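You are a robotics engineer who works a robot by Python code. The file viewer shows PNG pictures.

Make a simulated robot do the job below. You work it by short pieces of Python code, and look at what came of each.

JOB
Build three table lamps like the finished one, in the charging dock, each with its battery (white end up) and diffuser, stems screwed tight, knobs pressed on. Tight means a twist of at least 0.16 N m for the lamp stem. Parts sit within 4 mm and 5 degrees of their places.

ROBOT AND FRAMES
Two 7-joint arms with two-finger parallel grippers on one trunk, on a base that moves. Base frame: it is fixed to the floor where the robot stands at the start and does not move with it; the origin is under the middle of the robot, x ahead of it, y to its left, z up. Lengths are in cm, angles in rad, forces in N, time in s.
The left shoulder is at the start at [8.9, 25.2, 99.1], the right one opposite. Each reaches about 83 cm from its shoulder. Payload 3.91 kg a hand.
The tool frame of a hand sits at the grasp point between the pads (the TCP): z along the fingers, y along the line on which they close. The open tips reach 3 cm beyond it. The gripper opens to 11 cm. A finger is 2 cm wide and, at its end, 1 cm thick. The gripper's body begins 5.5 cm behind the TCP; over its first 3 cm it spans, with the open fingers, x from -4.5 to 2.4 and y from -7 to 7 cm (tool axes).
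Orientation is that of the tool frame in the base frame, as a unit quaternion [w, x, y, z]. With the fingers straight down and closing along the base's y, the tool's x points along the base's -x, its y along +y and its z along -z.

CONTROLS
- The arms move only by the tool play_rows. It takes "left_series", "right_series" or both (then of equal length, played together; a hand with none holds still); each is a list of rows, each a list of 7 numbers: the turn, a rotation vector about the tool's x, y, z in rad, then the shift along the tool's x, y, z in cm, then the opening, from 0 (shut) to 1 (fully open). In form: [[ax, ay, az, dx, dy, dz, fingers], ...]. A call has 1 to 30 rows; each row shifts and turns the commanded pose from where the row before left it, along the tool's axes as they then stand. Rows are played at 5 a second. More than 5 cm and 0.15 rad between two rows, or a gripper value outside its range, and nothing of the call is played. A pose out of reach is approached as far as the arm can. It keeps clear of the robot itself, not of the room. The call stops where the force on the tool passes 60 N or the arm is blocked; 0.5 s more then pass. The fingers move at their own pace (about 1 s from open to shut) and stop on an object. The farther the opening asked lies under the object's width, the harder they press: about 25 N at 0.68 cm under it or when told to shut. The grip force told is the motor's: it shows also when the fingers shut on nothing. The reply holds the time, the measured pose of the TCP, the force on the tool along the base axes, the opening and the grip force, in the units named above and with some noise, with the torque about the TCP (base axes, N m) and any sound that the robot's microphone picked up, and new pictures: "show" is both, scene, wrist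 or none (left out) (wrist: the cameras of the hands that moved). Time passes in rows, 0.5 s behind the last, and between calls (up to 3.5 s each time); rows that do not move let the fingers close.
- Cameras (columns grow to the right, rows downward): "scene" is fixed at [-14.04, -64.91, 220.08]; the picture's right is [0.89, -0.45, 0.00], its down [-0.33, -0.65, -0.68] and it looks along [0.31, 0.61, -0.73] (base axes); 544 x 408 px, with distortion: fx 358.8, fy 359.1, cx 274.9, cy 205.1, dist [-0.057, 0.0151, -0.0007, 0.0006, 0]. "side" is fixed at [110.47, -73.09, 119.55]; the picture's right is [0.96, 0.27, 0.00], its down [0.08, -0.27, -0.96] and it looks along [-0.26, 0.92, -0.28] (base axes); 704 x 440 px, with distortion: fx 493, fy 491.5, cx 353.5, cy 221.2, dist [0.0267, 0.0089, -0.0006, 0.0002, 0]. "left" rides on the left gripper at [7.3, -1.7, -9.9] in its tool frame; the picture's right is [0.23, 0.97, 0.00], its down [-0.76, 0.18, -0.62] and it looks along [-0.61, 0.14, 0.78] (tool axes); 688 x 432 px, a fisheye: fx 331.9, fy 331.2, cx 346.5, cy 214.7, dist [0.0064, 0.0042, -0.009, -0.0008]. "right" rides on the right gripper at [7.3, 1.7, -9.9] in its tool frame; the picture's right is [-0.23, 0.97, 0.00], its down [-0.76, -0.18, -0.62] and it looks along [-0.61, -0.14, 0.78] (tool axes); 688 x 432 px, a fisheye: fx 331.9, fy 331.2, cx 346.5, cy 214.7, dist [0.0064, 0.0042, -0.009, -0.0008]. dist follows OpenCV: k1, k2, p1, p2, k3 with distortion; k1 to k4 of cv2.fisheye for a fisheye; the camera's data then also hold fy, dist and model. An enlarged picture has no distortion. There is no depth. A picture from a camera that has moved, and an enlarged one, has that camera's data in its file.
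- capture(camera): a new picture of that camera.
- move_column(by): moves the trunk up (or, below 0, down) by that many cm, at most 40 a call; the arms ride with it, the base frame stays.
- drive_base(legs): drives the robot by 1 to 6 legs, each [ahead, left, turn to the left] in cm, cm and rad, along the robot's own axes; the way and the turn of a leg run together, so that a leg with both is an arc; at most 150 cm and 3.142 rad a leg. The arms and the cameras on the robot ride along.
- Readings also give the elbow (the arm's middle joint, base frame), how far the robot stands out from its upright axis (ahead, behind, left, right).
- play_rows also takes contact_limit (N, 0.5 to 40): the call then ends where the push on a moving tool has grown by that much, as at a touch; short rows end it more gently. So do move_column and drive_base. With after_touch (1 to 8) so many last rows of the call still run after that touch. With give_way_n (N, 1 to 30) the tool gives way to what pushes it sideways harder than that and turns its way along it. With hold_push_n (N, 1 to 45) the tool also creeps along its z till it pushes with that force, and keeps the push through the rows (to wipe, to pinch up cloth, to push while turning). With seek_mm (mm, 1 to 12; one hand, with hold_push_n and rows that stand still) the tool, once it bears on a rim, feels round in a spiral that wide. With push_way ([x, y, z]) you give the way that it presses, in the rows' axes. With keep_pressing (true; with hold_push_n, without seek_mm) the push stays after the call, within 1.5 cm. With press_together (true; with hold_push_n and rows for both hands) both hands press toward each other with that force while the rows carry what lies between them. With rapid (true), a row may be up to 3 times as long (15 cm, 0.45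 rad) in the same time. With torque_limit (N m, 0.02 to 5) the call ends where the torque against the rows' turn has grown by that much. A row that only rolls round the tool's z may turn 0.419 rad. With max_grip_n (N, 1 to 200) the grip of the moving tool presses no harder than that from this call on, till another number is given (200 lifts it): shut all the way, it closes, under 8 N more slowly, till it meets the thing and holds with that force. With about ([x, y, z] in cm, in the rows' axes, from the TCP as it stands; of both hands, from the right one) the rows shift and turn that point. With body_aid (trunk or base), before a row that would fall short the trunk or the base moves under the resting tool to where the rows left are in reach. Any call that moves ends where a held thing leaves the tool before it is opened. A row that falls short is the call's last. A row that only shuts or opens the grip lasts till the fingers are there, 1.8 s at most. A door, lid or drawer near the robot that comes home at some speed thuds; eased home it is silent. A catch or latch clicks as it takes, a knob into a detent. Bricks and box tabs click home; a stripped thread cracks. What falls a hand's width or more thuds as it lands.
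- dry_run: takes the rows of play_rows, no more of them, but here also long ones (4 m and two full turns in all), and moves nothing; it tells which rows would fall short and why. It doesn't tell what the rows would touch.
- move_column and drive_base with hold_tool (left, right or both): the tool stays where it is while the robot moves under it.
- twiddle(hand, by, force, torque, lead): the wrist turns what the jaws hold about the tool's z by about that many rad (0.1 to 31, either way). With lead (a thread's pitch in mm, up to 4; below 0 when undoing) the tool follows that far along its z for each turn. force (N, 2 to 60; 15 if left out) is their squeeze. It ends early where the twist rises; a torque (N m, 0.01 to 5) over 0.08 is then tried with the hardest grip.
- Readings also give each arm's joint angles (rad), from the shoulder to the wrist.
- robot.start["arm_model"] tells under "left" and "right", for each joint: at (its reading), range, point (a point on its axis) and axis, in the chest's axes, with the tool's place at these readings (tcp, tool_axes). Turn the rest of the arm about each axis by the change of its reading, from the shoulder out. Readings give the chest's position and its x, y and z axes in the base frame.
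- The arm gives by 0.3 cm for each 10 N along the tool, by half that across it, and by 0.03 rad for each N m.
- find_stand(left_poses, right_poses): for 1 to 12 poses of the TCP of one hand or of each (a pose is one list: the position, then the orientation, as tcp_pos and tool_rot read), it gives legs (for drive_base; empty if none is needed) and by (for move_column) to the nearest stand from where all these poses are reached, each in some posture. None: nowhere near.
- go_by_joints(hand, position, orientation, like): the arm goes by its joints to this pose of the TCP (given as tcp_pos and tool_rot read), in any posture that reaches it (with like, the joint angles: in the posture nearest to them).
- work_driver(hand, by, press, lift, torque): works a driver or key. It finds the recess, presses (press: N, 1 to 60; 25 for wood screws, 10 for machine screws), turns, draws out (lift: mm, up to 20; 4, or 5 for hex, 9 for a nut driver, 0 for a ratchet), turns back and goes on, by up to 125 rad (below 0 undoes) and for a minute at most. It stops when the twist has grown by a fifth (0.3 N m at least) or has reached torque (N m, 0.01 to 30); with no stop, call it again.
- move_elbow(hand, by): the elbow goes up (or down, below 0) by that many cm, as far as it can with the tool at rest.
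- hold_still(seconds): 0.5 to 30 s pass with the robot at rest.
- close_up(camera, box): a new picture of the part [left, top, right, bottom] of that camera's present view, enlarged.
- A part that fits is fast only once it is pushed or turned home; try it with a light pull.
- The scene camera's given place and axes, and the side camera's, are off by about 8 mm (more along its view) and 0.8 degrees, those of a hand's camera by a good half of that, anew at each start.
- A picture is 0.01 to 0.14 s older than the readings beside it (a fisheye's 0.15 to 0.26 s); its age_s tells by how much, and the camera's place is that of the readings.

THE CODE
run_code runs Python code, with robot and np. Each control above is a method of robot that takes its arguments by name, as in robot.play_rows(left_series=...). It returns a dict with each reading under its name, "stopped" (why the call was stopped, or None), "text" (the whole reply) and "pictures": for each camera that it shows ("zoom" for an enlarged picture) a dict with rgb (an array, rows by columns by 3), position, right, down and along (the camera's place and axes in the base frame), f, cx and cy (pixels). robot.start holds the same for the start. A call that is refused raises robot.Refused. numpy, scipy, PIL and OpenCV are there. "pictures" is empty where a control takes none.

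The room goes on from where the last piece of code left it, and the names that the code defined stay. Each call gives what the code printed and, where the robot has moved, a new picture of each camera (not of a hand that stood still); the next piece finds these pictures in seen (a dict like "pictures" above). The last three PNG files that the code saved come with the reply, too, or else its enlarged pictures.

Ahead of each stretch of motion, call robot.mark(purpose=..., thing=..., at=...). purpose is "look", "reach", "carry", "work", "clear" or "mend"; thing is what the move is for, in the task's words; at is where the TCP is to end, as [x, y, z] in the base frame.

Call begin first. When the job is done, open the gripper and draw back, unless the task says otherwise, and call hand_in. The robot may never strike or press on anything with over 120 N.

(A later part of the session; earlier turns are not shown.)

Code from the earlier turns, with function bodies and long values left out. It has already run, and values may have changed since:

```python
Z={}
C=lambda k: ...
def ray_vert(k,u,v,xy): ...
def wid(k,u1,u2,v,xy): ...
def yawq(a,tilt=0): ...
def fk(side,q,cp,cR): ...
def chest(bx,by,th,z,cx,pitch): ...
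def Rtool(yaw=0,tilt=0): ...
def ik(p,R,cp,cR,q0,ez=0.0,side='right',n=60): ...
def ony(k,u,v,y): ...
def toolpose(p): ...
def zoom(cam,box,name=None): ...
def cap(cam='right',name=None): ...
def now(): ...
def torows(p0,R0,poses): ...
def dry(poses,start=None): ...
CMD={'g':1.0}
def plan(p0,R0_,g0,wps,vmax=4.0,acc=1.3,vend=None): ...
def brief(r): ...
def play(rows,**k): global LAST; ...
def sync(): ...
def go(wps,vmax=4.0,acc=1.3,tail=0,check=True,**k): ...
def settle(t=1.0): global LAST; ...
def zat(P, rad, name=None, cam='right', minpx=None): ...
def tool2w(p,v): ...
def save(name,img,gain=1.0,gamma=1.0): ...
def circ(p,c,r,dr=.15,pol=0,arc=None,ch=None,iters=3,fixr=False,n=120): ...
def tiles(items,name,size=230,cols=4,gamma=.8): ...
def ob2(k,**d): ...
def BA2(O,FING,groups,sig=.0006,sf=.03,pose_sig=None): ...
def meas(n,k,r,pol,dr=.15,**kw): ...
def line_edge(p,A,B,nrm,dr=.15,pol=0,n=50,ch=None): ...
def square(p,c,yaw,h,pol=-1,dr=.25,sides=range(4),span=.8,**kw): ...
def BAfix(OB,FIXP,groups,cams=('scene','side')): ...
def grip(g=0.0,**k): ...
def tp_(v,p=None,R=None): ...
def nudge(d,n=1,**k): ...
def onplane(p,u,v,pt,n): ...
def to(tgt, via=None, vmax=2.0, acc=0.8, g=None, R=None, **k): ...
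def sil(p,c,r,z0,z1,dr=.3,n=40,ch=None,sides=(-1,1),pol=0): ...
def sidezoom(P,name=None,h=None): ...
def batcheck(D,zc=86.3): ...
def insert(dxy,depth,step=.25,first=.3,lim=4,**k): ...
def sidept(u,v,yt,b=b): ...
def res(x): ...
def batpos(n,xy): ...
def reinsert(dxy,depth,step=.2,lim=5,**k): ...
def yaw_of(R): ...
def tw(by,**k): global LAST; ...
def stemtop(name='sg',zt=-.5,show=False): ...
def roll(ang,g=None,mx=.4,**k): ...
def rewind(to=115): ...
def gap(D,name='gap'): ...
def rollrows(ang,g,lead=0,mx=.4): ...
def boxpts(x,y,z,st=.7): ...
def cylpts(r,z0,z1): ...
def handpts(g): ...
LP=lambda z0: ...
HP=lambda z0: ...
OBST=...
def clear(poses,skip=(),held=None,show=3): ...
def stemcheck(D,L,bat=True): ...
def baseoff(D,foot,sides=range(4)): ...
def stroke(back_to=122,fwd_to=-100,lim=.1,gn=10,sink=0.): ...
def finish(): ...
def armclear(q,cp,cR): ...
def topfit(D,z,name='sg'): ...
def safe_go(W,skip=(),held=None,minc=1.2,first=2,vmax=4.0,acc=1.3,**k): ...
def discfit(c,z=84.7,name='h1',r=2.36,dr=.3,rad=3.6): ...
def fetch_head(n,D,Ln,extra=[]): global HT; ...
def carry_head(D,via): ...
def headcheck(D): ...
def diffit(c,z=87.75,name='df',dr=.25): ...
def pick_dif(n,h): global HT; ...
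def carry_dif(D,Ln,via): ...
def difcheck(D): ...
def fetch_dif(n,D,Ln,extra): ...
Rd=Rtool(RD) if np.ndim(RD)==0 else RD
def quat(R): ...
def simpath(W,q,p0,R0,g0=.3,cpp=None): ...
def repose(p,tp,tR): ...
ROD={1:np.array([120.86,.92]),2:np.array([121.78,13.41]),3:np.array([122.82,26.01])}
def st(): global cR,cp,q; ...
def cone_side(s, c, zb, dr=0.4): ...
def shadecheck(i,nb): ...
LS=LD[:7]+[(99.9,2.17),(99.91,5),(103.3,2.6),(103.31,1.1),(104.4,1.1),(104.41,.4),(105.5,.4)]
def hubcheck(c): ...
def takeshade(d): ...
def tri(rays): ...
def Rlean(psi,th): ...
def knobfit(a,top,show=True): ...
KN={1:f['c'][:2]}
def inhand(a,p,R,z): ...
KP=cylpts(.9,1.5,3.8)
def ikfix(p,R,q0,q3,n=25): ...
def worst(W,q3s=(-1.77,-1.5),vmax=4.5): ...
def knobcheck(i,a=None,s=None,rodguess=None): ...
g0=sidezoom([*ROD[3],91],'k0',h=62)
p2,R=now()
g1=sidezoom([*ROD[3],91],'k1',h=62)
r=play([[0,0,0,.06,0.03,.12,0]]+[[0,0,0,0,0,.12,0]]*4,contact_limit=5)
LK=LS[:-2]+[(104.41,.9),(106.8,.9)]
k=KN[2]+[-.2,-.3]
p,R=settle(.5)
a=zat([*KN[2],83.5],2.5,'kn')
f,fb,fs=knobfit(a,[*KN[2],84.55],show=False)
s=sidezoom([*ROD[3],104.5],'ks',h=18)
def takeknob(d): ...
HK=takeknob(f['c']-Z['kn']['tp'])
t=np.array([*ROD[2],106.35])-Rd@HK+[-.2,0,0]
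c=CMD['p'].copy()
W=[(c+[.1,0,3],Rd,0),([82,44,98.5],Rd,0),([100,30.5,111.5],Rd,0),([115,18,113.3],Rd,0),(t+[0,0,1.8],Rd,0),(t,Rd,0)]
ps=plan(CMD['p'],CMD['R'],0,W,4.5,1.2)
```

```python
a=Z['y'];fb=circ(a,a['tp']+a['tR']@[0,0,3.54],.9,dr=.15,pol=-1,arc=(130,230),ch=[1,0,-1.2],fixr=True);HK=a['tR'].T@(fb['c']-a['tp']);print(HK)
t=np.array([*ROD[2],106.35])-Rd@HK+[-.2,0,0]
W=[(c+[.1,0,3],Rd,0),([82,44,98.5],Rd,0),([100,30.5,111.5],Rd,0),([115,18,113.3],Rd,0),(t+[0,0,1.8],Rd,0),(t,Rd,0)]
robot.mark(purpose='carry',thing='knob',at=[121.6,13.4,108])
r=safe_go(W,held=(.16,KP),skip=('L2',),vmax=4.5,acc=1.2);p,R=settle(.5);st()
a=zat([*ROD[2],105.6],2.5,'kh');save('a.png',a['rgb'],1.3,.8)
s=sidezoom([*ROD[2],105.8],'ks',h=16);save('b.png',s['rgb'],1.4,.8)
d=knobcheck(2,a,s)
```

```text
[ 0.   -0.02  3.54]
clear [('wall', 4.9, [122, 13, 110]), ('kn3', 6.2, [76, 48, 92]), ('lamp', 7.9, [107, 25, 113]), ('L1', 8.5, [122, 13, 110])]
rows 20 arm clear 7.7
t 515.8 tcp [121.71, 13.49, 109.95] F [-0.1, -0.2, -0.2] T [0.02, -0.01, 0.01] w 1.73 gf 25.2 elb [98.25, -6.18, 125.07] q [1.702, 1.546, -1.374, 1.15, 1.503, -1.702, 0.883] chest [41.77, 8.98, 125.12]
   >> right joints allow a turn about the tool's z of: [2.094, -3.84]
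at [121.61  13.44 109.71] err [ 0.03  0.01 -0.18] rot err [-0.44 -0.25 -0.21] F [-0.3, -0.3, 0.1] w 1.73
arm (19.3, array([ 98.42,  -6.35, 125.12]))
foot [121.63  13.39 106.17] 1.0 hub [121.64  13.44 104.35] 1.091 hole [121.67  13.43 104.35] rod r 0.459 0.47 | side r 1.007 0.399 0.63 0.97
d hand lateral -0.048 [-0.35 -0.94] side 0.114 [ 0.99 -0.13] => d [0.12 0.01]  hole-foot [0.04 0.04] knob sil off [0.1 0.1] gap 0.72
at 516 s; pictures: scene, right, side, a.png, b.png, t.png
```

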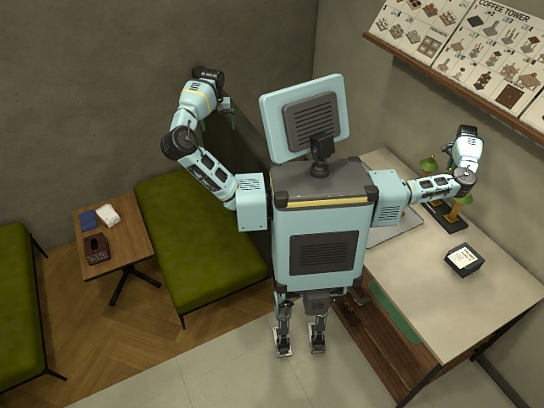

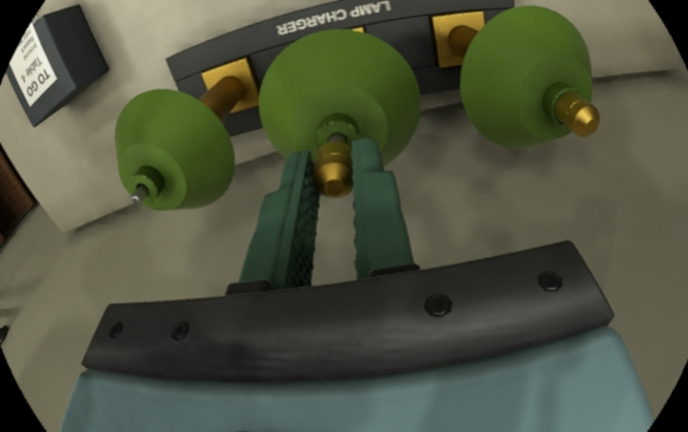

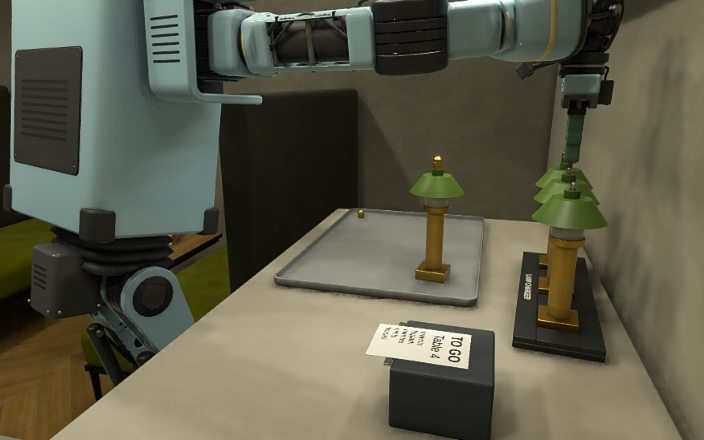

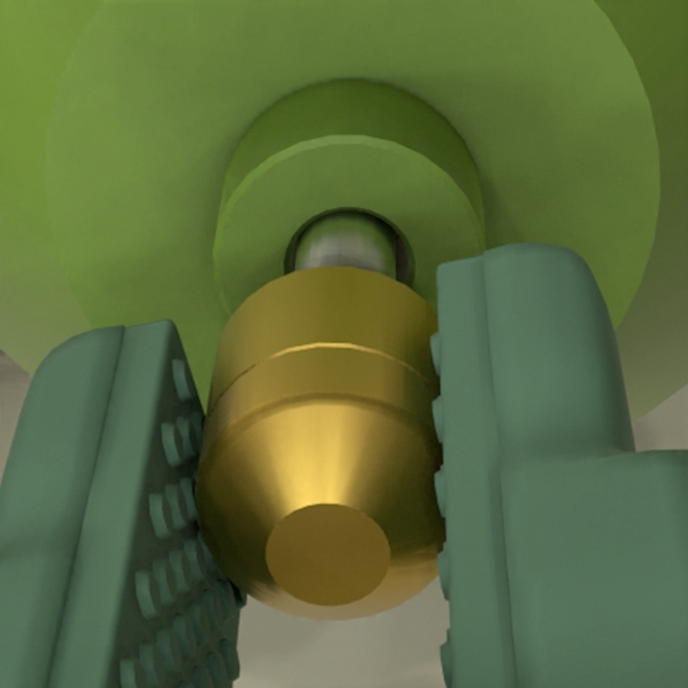

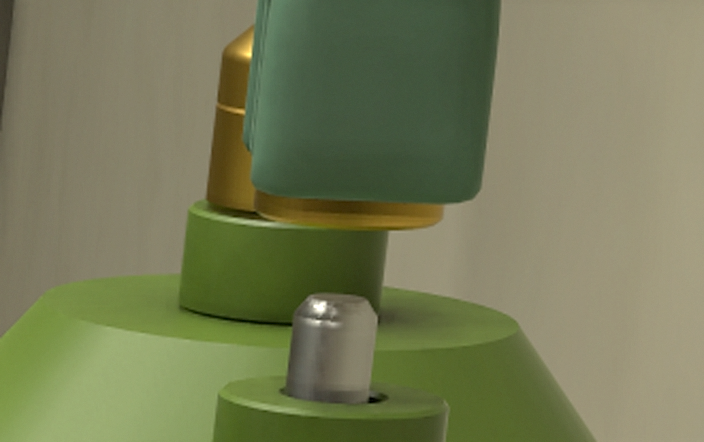

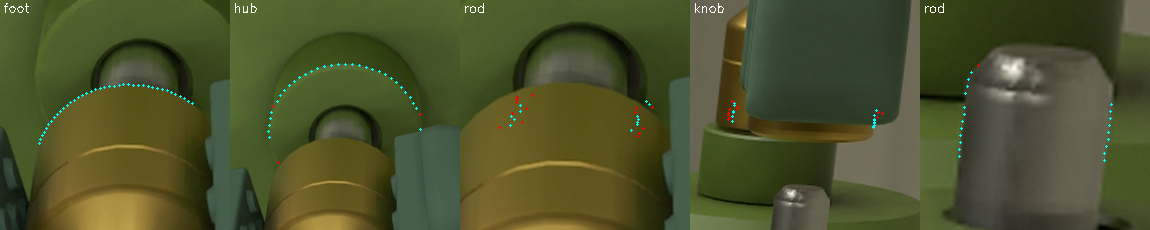

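```python
r=insert([-.03,.03],2.2,first=.25,step=.16,lim=4)
p,R=now();print(p,'foot z',(p+R@HK)[2],r['stopped'])
a=zat([*ROD[2],105.3],2.2,'kh');save('a.png',a['rgb'],1.3,.8)
s=sidezoom([*ROD[2],105.2],'ks',h=16);save('b.png',s['rgb'],1.4,.8)
```

```text
t 519.5 tcp [121.69, 13.64, 108.02] F [0.0, -1.4, -2.1] T [-0.11, -0.01, -0.01] w 1.73 gf 25.3 elb [98.22, -6.35, 124.69] q [1.663, 1.548, -1.393, 1.152, 1.524, -1.651, 0.888] chest [41.79, 8.97, 125.11]
   >> right joints allow a turn about the tool's z of: [2.094, -3.84] | heard: snap | stopped in row 14 (right hand): the force on the tool changed by as much as was asked; the commanded pose now lies on the row's line, as far along as the tool got
[121.63  13.47 108.1 ] foot z 104.5593291763323 stopped in row 14 (right hand): the force on the tool changed by as much as was asked; the commanded pose now lies on the row's line, as far along as the tool got
at 520 s; pictures: scene, right, side, a.png, b.png
```

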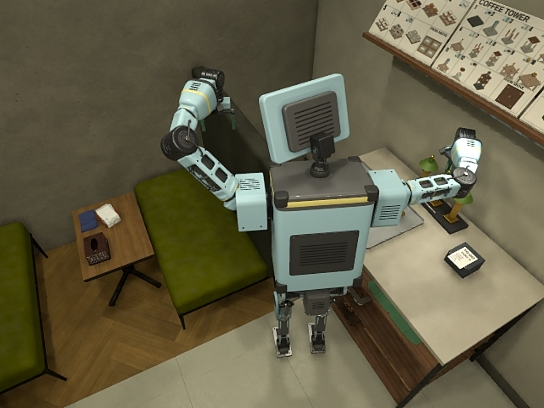

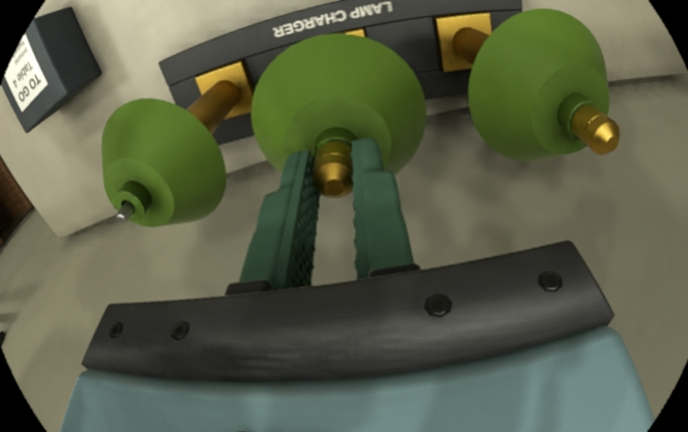

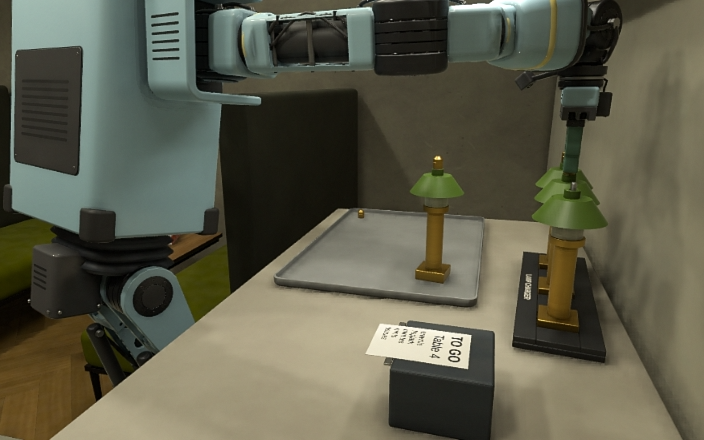

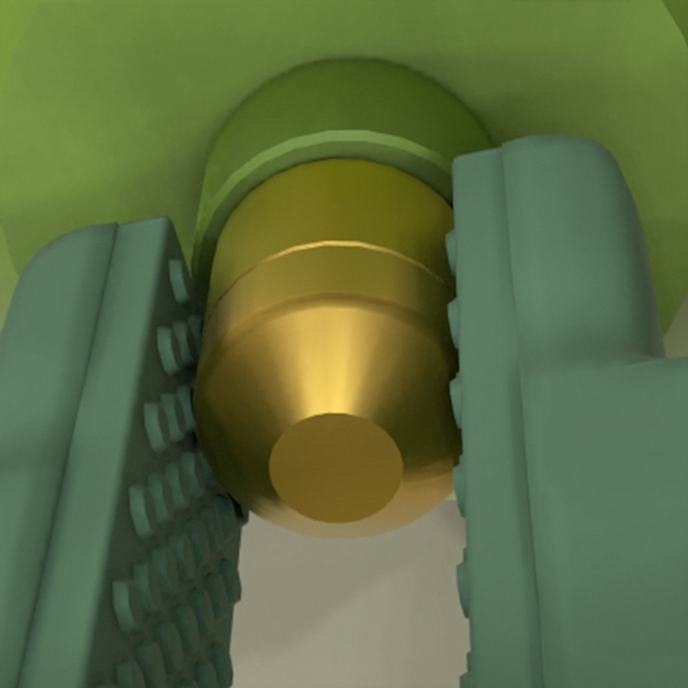

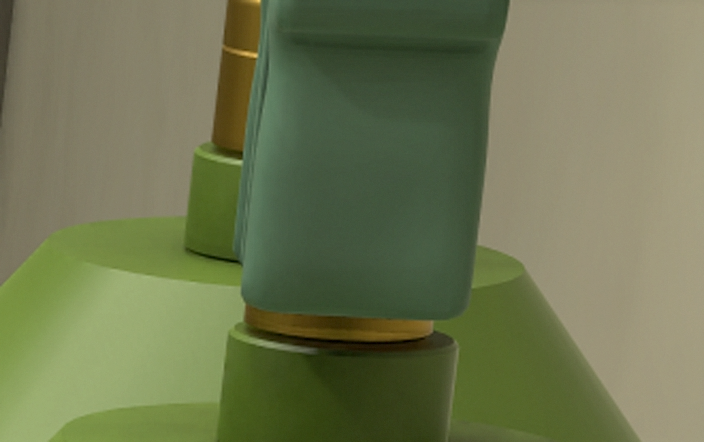

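```python
def presspull(i,h):
    robot.mark(purpose='work',thing='knob',at=[float(ROD[i][0]),float(ROD[i][1]),108.1])
    r=play([[0,0,0,0,0,.1,0]]*9,contact_limit=12);p1,R=now();print('pressed foot z',(p1+R@HK)[2],r['stopped'] is not None)
    s1=sidezoom([*ROD[i],105.2],'k1',h=h);b1=zat([*ROD[i],105.3],2.2)
    r=play([[0,0,0,0,0,-.1,0]]*3+[[0]*7]*2,contact_limit=6);p2,R=now();print('pulled foot z',(p2+R@HK)[2],r['stopped'])
    s2=sidezoom([*ROD[i],105.2],'k2',h=h);b2=zat([*ROD[i],105.3],2.2)
    save('b.png',np.hstack([s1['rgb'][:,100:600],s2['rgb'][:,100:600]]),1.4,.8);save('a.png',np.hstack([b1['rgb'],b2['rgb']]),1.3,.8)
presspull(2,16)
```

```text
t 521.6 tcp [121.56, 13.5, 108.1] F [1.0, 0.1, 1.1] T [-0.02, -0.08, -0.03] w 1.73 gf 24.9 elb [98.28, -6.84, 124.92] q [1.658, 1.557, -1.389, 1.171, 1.525, -1.641, 0.899] chest [41.75, 8.97, 125.11]
   >> right joints allow a turn about the tool's z of: [2.094, -3.84] | stopped in row 8 (right hand): the force on the tool changed by as much as was asked; the commanded pose now lies on the row's line, as far along as the tool got
pressed foot z 104.53606415826957 True
t 522.7 tcp [121.64, 13.44, 108.26] F [-1.1, 0.5, -2.0] T [-0.02, -0.02, -0.01] w 1.73 gf 24.8 elb [98.4, -6.51, 125.15] q [1.66, 1.553, -1.386, 1.159, 1.529, -1.649, 0.89] chest [41.78, 8.98, 125.12]
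   >> right joints allow a turn about the tool's z of: [2.094, -3.84]
pulled foot z 104.71084836610143 None
at 523 s; pictures: scene, side, b.png, a.png
```

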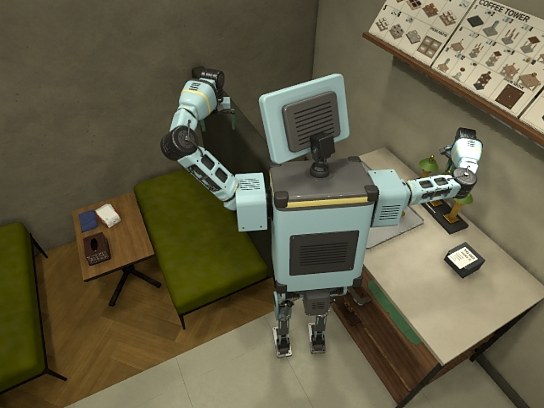

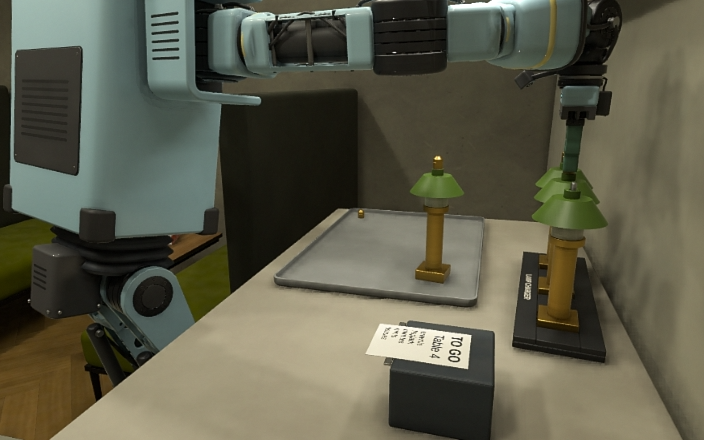

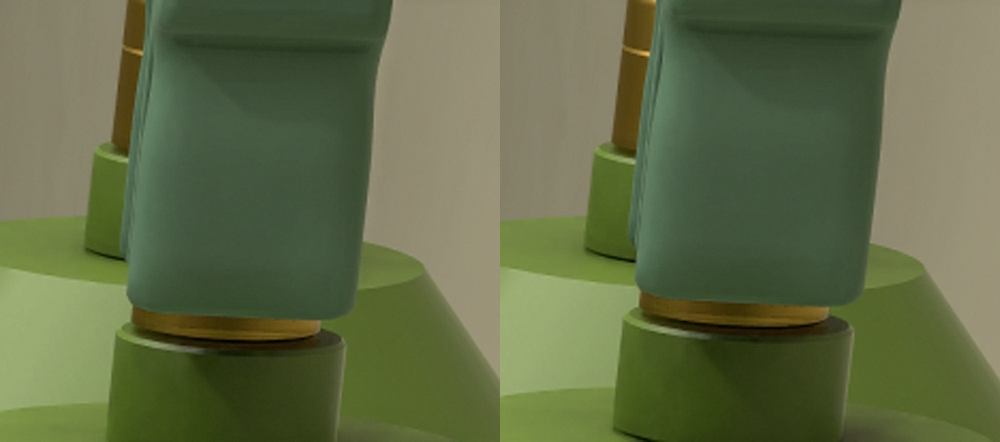

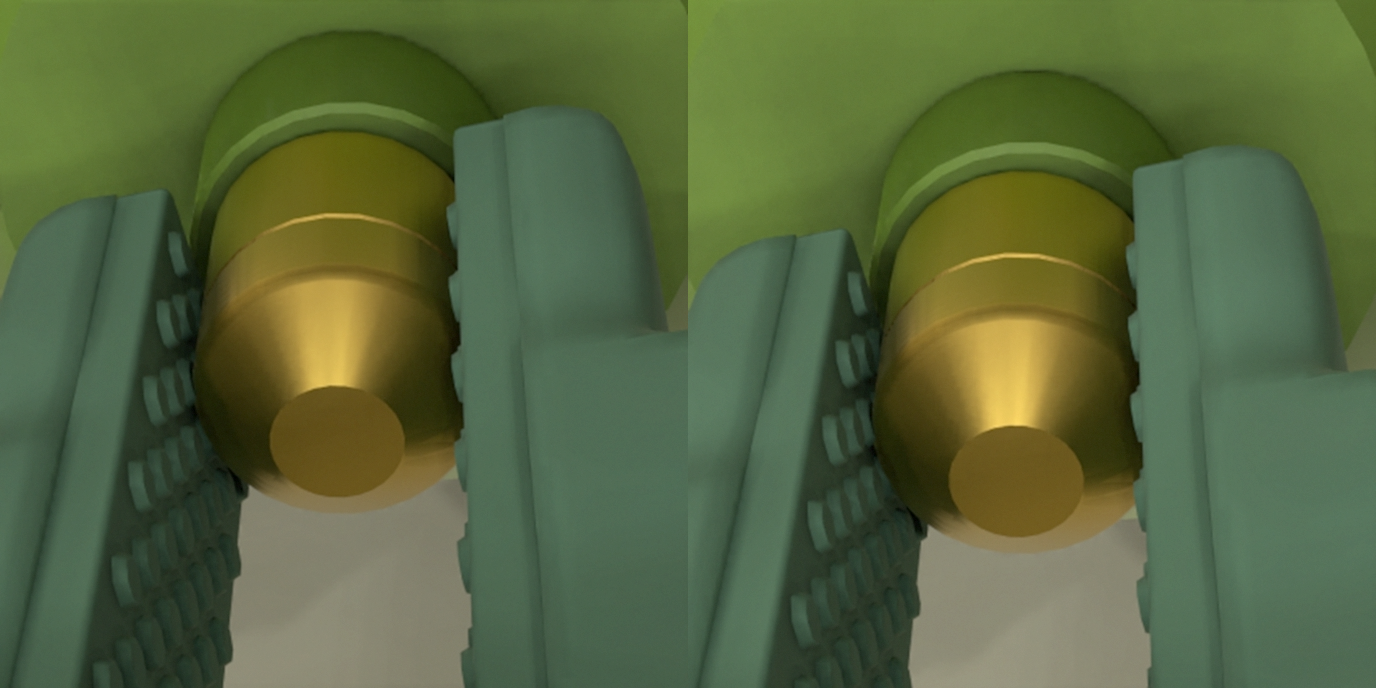

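```python
r=play([[0,0,0,.04,0,.12,0]]+[[0,0,0,0,0,.12,0]]*4,contact_limit=5);p,R=now();print('down',p,'foot z',(p+R@HK)[2],r['stopped'])
assert (p+R@HK)[2]<104.66
OBST['L2']=(ROD[2],LK)
robot.mark(purpose='clear',thing='knob',at=[121.5,13.4,111.3])
sync();grip(.29);c=CMD['p'].copy()
robot.mark(purpose='reach',thing='knob',at=[74.9,55.4,86])
k=np.array([74.75,55.42])
W=[(c+[-.2,0,2.6],Rd,.29),(c+[-5,4,5],Rd,.29),([100,34,111.5],Rd,.29),([81,50.5,100],Rd,.29),([k[0]+.2,k[1]-.2,93],Rd,.29),([*k,89.1],Rd,.29)]
worst(W)
safe_go(W,skip=('kn3',),first=3,vmax=4.5);p,R=settle(.5);st()
a=zat([74.9,55.42,83.5],2.5,'kn');save('a.png',a['rgb'],1.2,.8)
f,fb,fs=knobfit(a,[74.9,55.42,84.55],show=False);print('d',f['c']-a['tp'])
s=sidezoom([*ROD[2],104.8],'ks',h=20);save('b.png',s['rgb'],1.4,.8)
```

```text
t 524.3 tcp [121.6, 13.39, 108.01] F [1.3, 0.4, 0.3] T [0.01, -0.03, -0.04] w 1.73 gf 25.5 elb [98.4, -6.51, 125.15] q [1.655, 1.553, -1.386, 1.157, 1.531, -1.644, 0.888] chest [41.76, 8.98, 125.12]
   >> right joints allow a turn about the tool's z of: [2.094, -3.84] | stopped in row 5 (right hand): the force on the tool changed by as much as was asked; the commanded pose now lies on the row's line, as far along as the tool got
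down [121.53  13.44 108.01] foot z 104.46875643451251 stopped in row 5 (right hand): the force on the tool changed by as much as was asked; the commanded pose now lies on the row's line, as far along as the tool got
t 524.8 tcp [121.6, 13.39, 108.01] F [-0.2, 0.3, -0.2] T [0.01, -0.01, 0.02] w 3.19 gf 0.1 elb [98.4, -6.51, 125.15] q [1.655, 1.553, -1.386, 1.159, 1.531, -1.644, 0.888] chest [41.76, 8.98, 125.12]
   >> right joints allow a turn about the tool's z of: [2.094, -3.84]
-1.77 [18.9, 19.8, 19.7, 18.8, 17.7, 16.8, 16.1, 15.7, 15.7, 15.9, 15.9, 15.1, 14.3, 13.6, 13.3, 13.7, 14.5, 14.9, 14.6, 14.4, 14.3]
-1.5 [18.9, 19.7, 19.7, 18.8, 17.6, 16.5, 15.6, 15.0, 14.7, 14.6, 13.4, 12.1, 10.7, 9.8, 9.5, 10.0, 11.3, 12.1, 12.1, 12.1, 12.1]
clear [('L2', 5.6, [116, 18, 113]), ('L3', 7.6, [116, 18, 113]), ('lamp', 9.1, [106, 28, 112]), ('wall', 10.9, [116, 18, 113])]
rows 21 arm clear 8.7
t 529.4 tcp [74.8, 55.25, 89.2] F [-0.1, -0.6, -0.4] T [-0.02, 0.02, -0.01] w 3.19 gf 0.0 elb [85.47, 27.08, 114.49] q [1.424, 0.372, -1.511, 1.171, 1.306, -1.395, 2.093] chest [41.76, 8.97, 125.12]
   >> right joints allow a turn about the tool's z of: [0.873, -5.061]
at [74.79 55.28 89.2 ] err [ 0.04 -0.14  0.1 ] rot err [0.05 0.04 0.3 ] F [-0.3, -0.4, 0.7] w 3.19
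arm (12.0, array([ 85.5 ,  26.98, 114.4 ]))
top [74.79 55.4  84.55] 0.4 1.0 | foot [74.81 55.39 82.25] 1.0 | shoulder [74.83 55.39 83.95] 0.89 1.0
d [ 0.    0.12 -4.65]
at 530 s; pictures: scene, right, side, a.png, b.png
```

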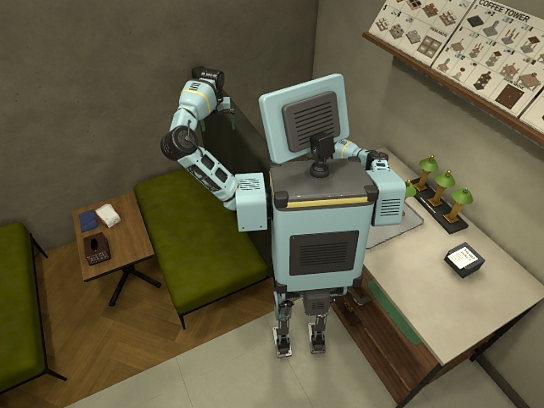

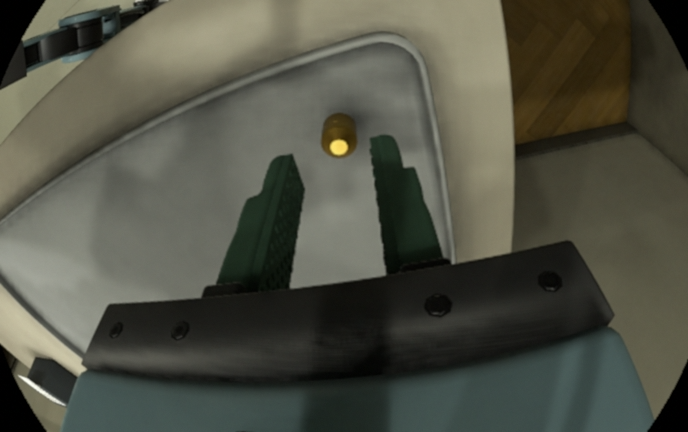

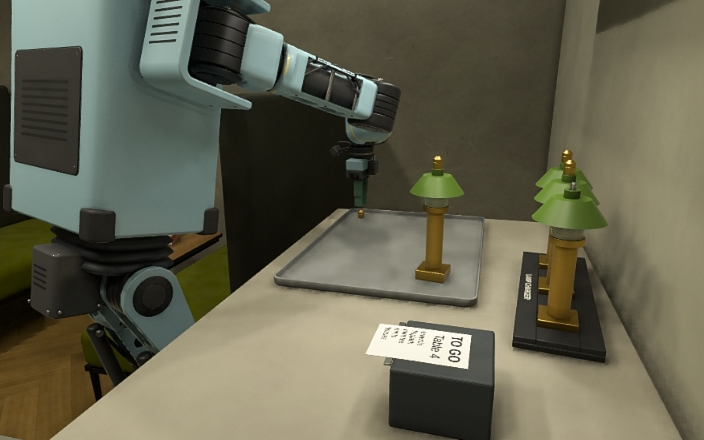

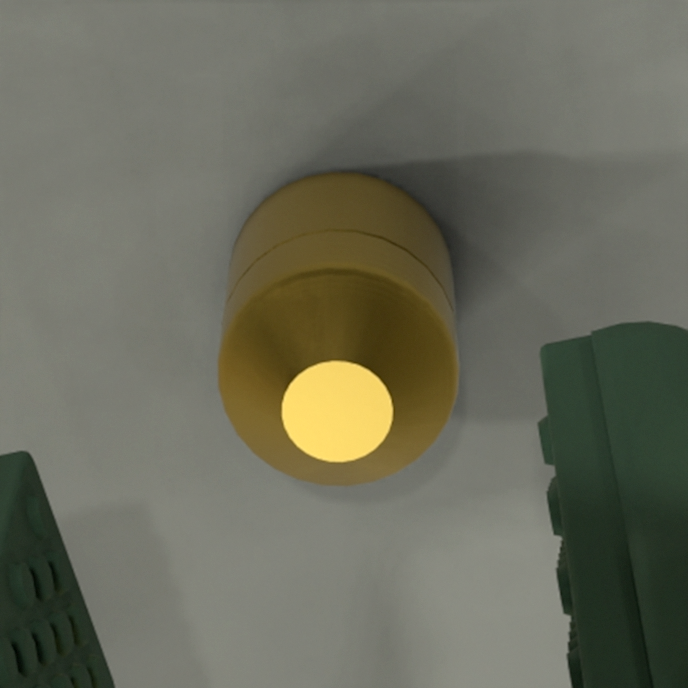

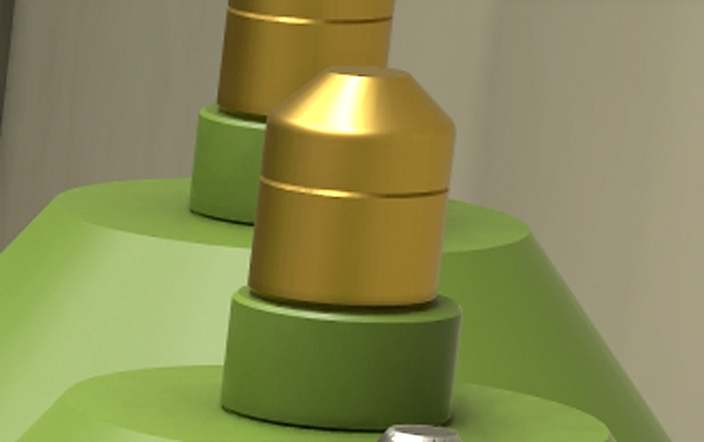

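```python
dd=f['c']-Z['kn']['tp']+[0,0,.1]
HK=takeknob(dd);del OBST['kn3']
c=CMD['p'].copy();t=np.array([*ROD[1],106.35])-Rd@HK+[-.15,0,0]
W=[(c+[.1,0,3],Rd,0),([81,48,99],Rd,0),([98,28,113],Rd,0),([114,8,114],Rd,0),(t+[0,0,1.8],Rd,0),(t,Rd,0)]
ps=plan(CMD['p'],CMD['R'],0,W,4.5,1.2);clear(ps[2:],held=(.16,KP),show=5);worst(W,(-1.77,-1.5,-1.3))
```

```text
t 531.8 tcp [74.84, 55.43, 85.88] F [0.1, -0.4, -0.4] T [0.01, -0.02, 0.02] w 2.71 gf 0.1 elb [84.2, 27.22, 112.62] q [1.375, 0.333, -1.517, 1.089, 1.279, -1.34, 2.056] chest [41.76, 8.97, 125.12]
   >> right joints allow a turn about the tool's z of: [0.873, -5.061]
t 532.4 tcp [74.84, 55.43, 85.87] F [-0.6, 0.4, -0.6] T [-0.02, -0.01, 0.02] w 1.69 gf 24.5 elb [84.2, 27.22, 112.62] q [1.375, 0.333, -1.517, 1.089, 1.279, -1.34, 2.056] chest [41.76, 8.98, 125.12]
   >> right joints allow a turn about the tool's z of: [0.873, -5.061]
arm (12.4, array([ 84.24,  27.21, 112.78]))
top [-0.03 -0.    1.36] 0.4034 0.62 foot [-0.09 -0.03  3.66] 1.0
clear [('L1', 0.8, [121, 1, 110]), ('lamp', 4.8, [103, 22, 113]), ('wall', 5.9, [121, 1, 110]), ('L2', 7.7, [114, 8, 114])]
-1.77 [14.2, 14.3, 14.0, 12.8, 12.1, 12.2, 13.2, 14.3, 15.5, 15.8, 16.0, 16.3, 16.5, 16.9, 17.7, 18.7, 20.1, 21.6, 22.9, 23.8, 24.2, 23.9, 23.8]
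-1.5 [12.3, 12.1, 11.3, 9.4, 8.2, 8.3, 9.4, 11.1, 12.9, 14.5, 15.1, 15.6, 16.2, 17.0, 17.9, 19.2, 20.7, 22.5, 24.0, 25.0, 25.4, 25.1, 25.0]
-1.3 [11.8, 11.5, 10.3, 7.8, 6.0, 5.6, 6.6, 8.6, 10.8, 13.0, 14.3, 15.2, 16.0, 17.0, 18.1, 19.5, 21.2, 23.0, 24.7, 25.8, 26.2, 25.8, 25.6]
at 532 s; pictures: scene, right, side, a.png, b.png, t.png
```

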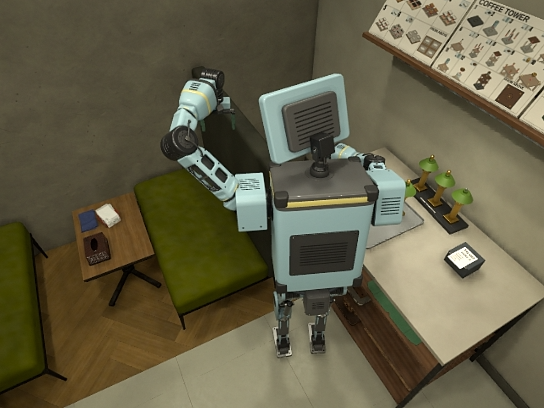

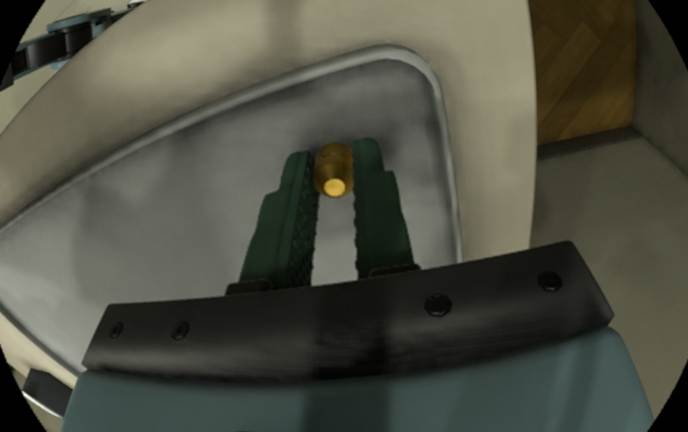

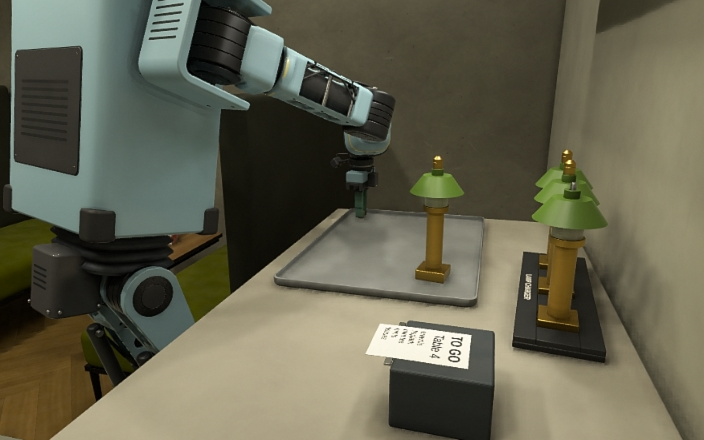

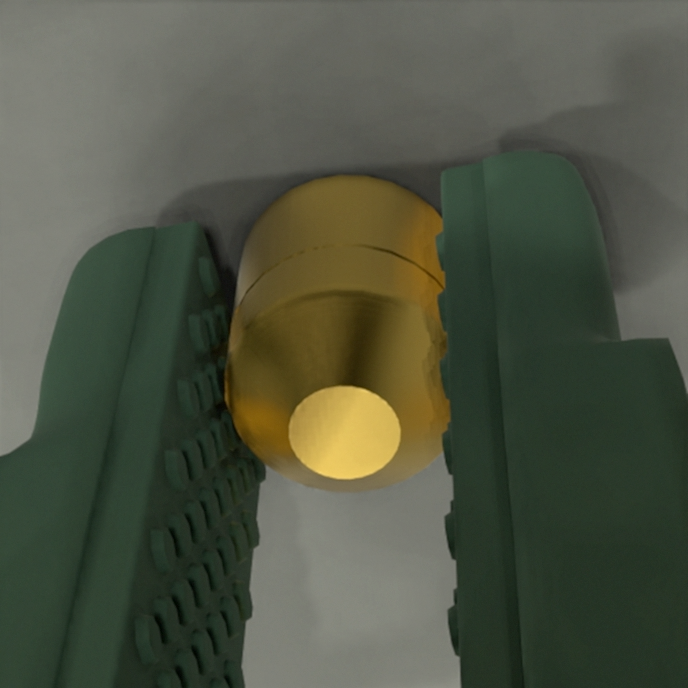

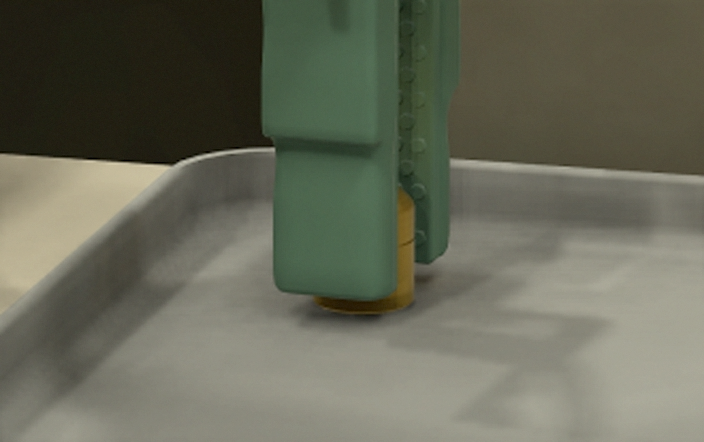

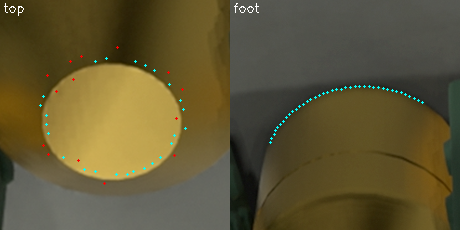

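```python
robot.mark(purpose='carry',thing='knob',at=[120.7,0.95,108.1])
r=safe_go(W,held=(.16,KP),skip=('L1',),vmax=4.5,acc=1.2);p,R=settle(.5);st()
a=zat([*ROD[1],105.6],2.5,'kh');save('a.png',a['rgb'],1.3,.8)
s=sidezoom([*ROD[1],105.8],'ks',h=18);save('b.png',s['rgb'],1.4,.8)
d=knobcheck(1,a,s)
```

```text
clear [('lamp', 4.8, [103, 22, 113]), ('wall', 5.9, [121, 1, 110]), ('L2', 7.7, [114, 8, 114])]
rows 23 arm clear 7.2
t 537.3 tcp [120.85, 1.03, 109.88] F [-0.2, 0.1, -1.4] T [-0.03, 0.04, -0.01] w 1.69 gf 24.6 elb [94.82, -14.79, 125.92] q [1.635, 1.834, -1.36, 1.272, 1.573, -1.667, 0.719] chest [41.69, 8.99, 124.99]
   >> right joints allow a turn about the tool's z of: [2.269, -3.665]
at [120.79   0.95 109.97] err [ 0.17 -0.   -0.04] rot err [0.02 0.08 0.26] F [-0.7, 0.0, 0.4] w 1.69
arm (25.4, array([ 94.69, -15.11, 125.96]))
foot [120.88   0.92 106.31] 1.0 hub [120.7    0.94 104.35] 1.1 hole [120.75   0.92 104.35] rod r 0.403 0.8 | side r 1.138 0.399 0.5 0.85
d hand lateral 0.048 [-0.34 -0.94] side 0.204 [ 0.99 -0.14] => d [ 0.19 -0.12]  hole-foot [-0.12  0.01] knob sil off [0.1  0.11] gap 0.86
at 538 s; pictures: scene, right, side, a.png, b.png, t.png
```

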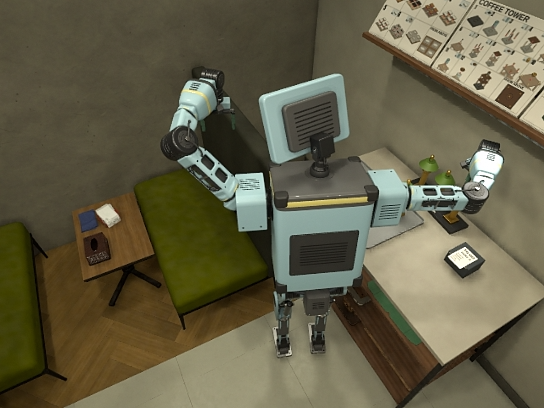

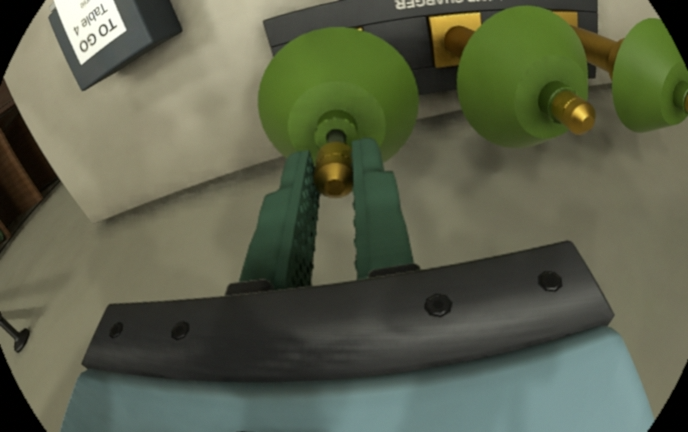

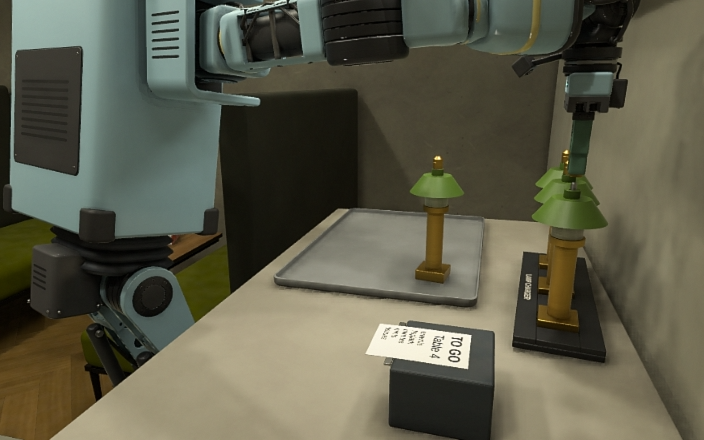

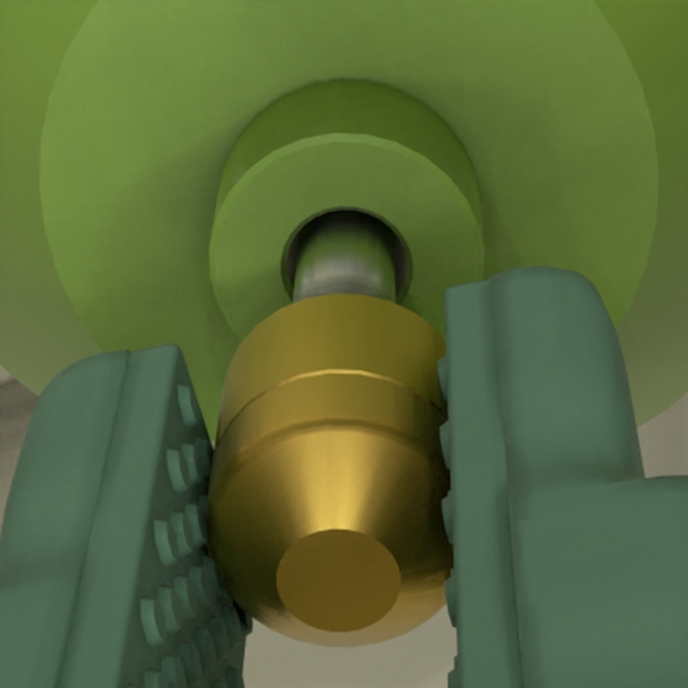

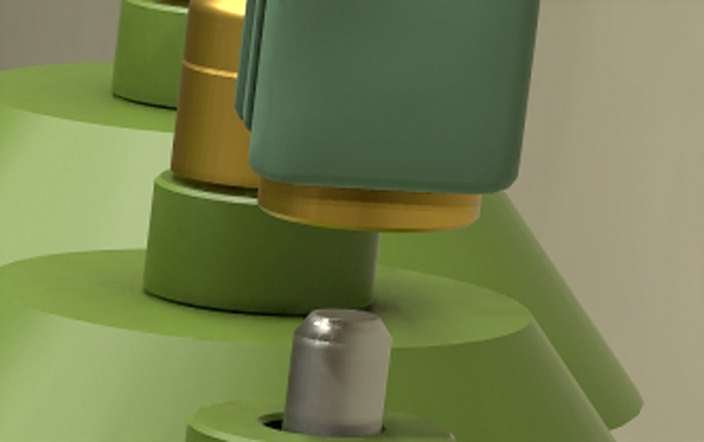

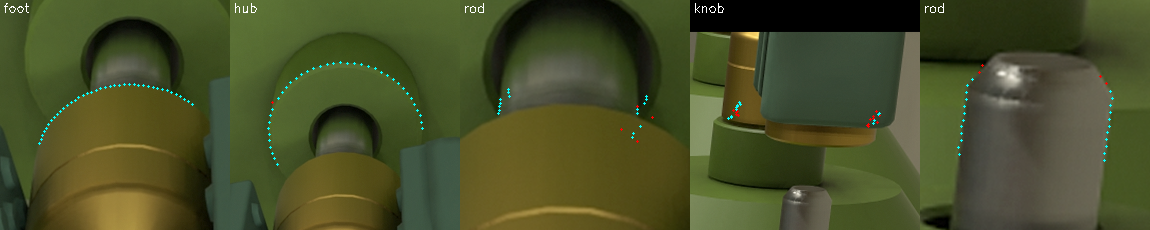

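```python
c=CMD['p'].copy();ps=[(c+[-.09,0,-.25],Rd,0),(c+[-.12,0,-.5],Rd,0)]
r=play(torows(c,CMD['R'],ps),contact_limit=3);CMD['p']=ps[-1][0]
a=zat([*ROD[1],105.3],2.2,'kh');save('a.png',a['rgb'],1.3,.8)
s=sidezoom([*ROD[1],105.5],'ks',h=18);save('b.png',s['rgb'],1.4,.8)
d=knobcheck(1,a,s)
```

```text
t 538.7 tcp [120.67, 1.09, 109.63] F [0.6, 0.4, -0.6] T [-0.02, -0.03, 0.01] w 1.69 gf 24.8 elb [94.61, -15.37, 125.34] q [1.682, 1.843, -1.396, 1.29, 1.566, -1.669, 0.726] chest [41.77, 9.04, 124.93]
   >> right joints allow a turn about the tool's z of: [2.269, -3.665]
foot [120.69   0.91 105.82] 1.0 hub [120.7    0.97 104.35] 1.098 hole [120.77   0.95 104.35] rod r 0.328 0.47 | side r 0.721 0.399 0.48 0.84
d hand lateral -0.022 [-0.33 -0.94] side 0.262 [ 0.99 -0.14] => d [ 0.26 -0.07]  hole-foot [0.08 0.04] knob sil off [0.1  0.11] gap 0.37
at 539 s; pictures: scene, right, side, a.png, b.png, t.png
```

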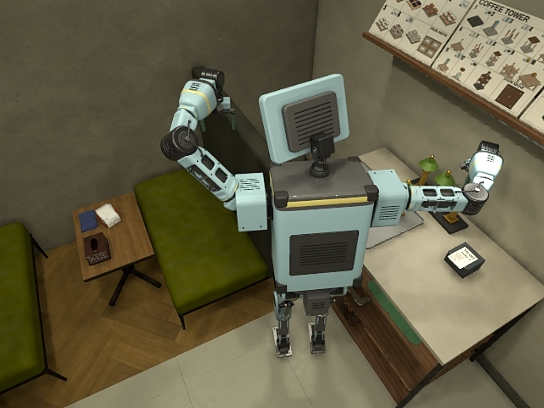

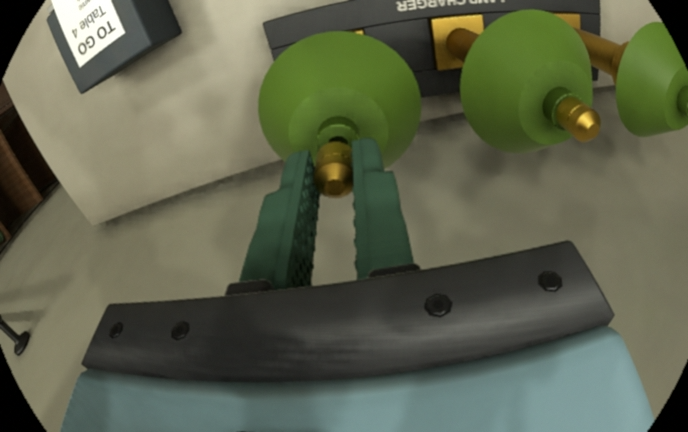

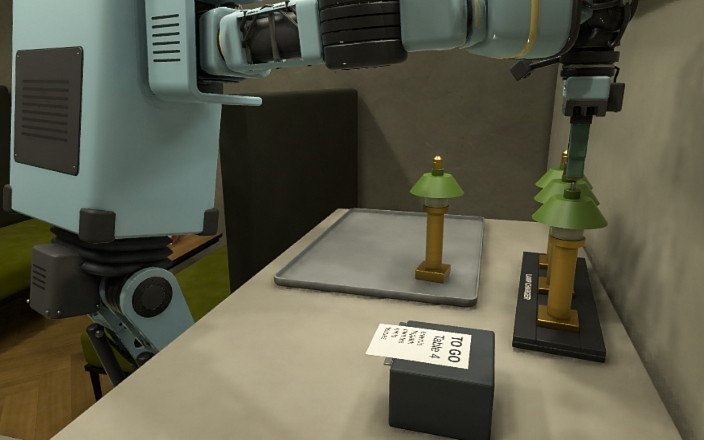

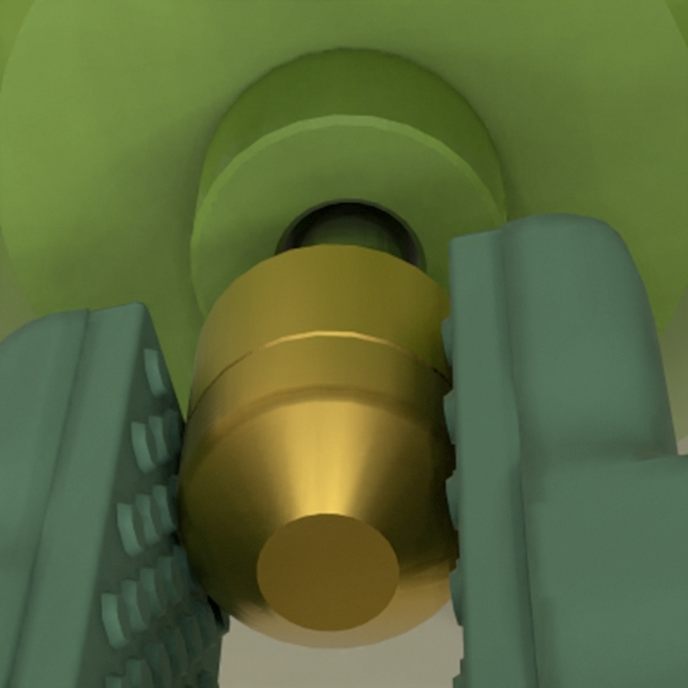

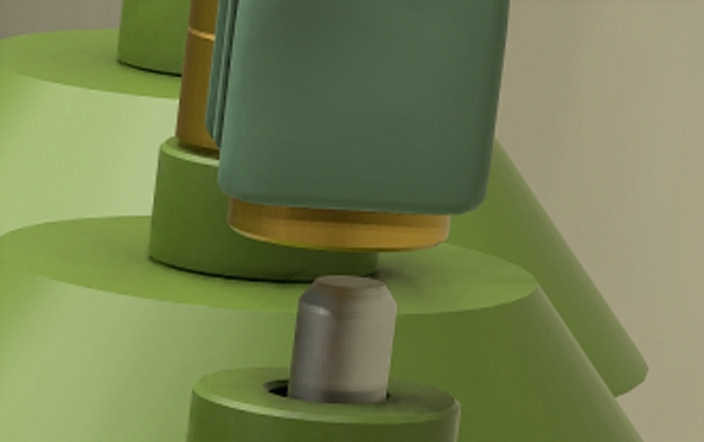

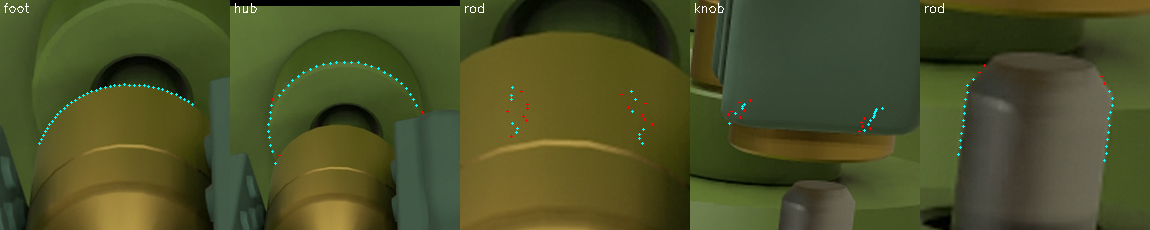

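```python
r=insert([.05,.0],1.75,first=.12,step=.15,lim=4)
p,R=now();print(p,'foot z',(p+R@HK)[2],r['stopped'])
a=zat([*ROD[1],105.3],2.2,'kh');save('a.png',a['rgb'],1.3,.8)
s=sidezoom([*ROD[1],105.2],'ks',h=18);save('b.png',s['rgb'],1.4,.8)
```

```text
t 540.5 tcp [120.57, 0.93, 109.11] F [0.2, 0.6, -0.1] T [0.01, 0.0, 0.0] w 1.69 gf 25.3 elb [94.75, -15.28, 125.67] q [1.676, 1.845, -1.408, 1.295, 1.573, -1.651, 0.73] chest [41.75, 9.03, 124.94]
   >> right joints allow a turn about the tool's z of: [2.269, -3.665] | stopped in row 6 (right hand): the force on the tool changed by as much as was asked; the commanded pose now lies on the row's line, as far along as the tool got
[120.48   0.99 109.17] foot z 105.51090918047136 stopped in row 6 (right hand): the force on the tool changed by as much as was asked; the commanded pose now lies on the row's line, as far along as the tool got
at 540 s; pictures: scene, right, side, a.png, b.png
```

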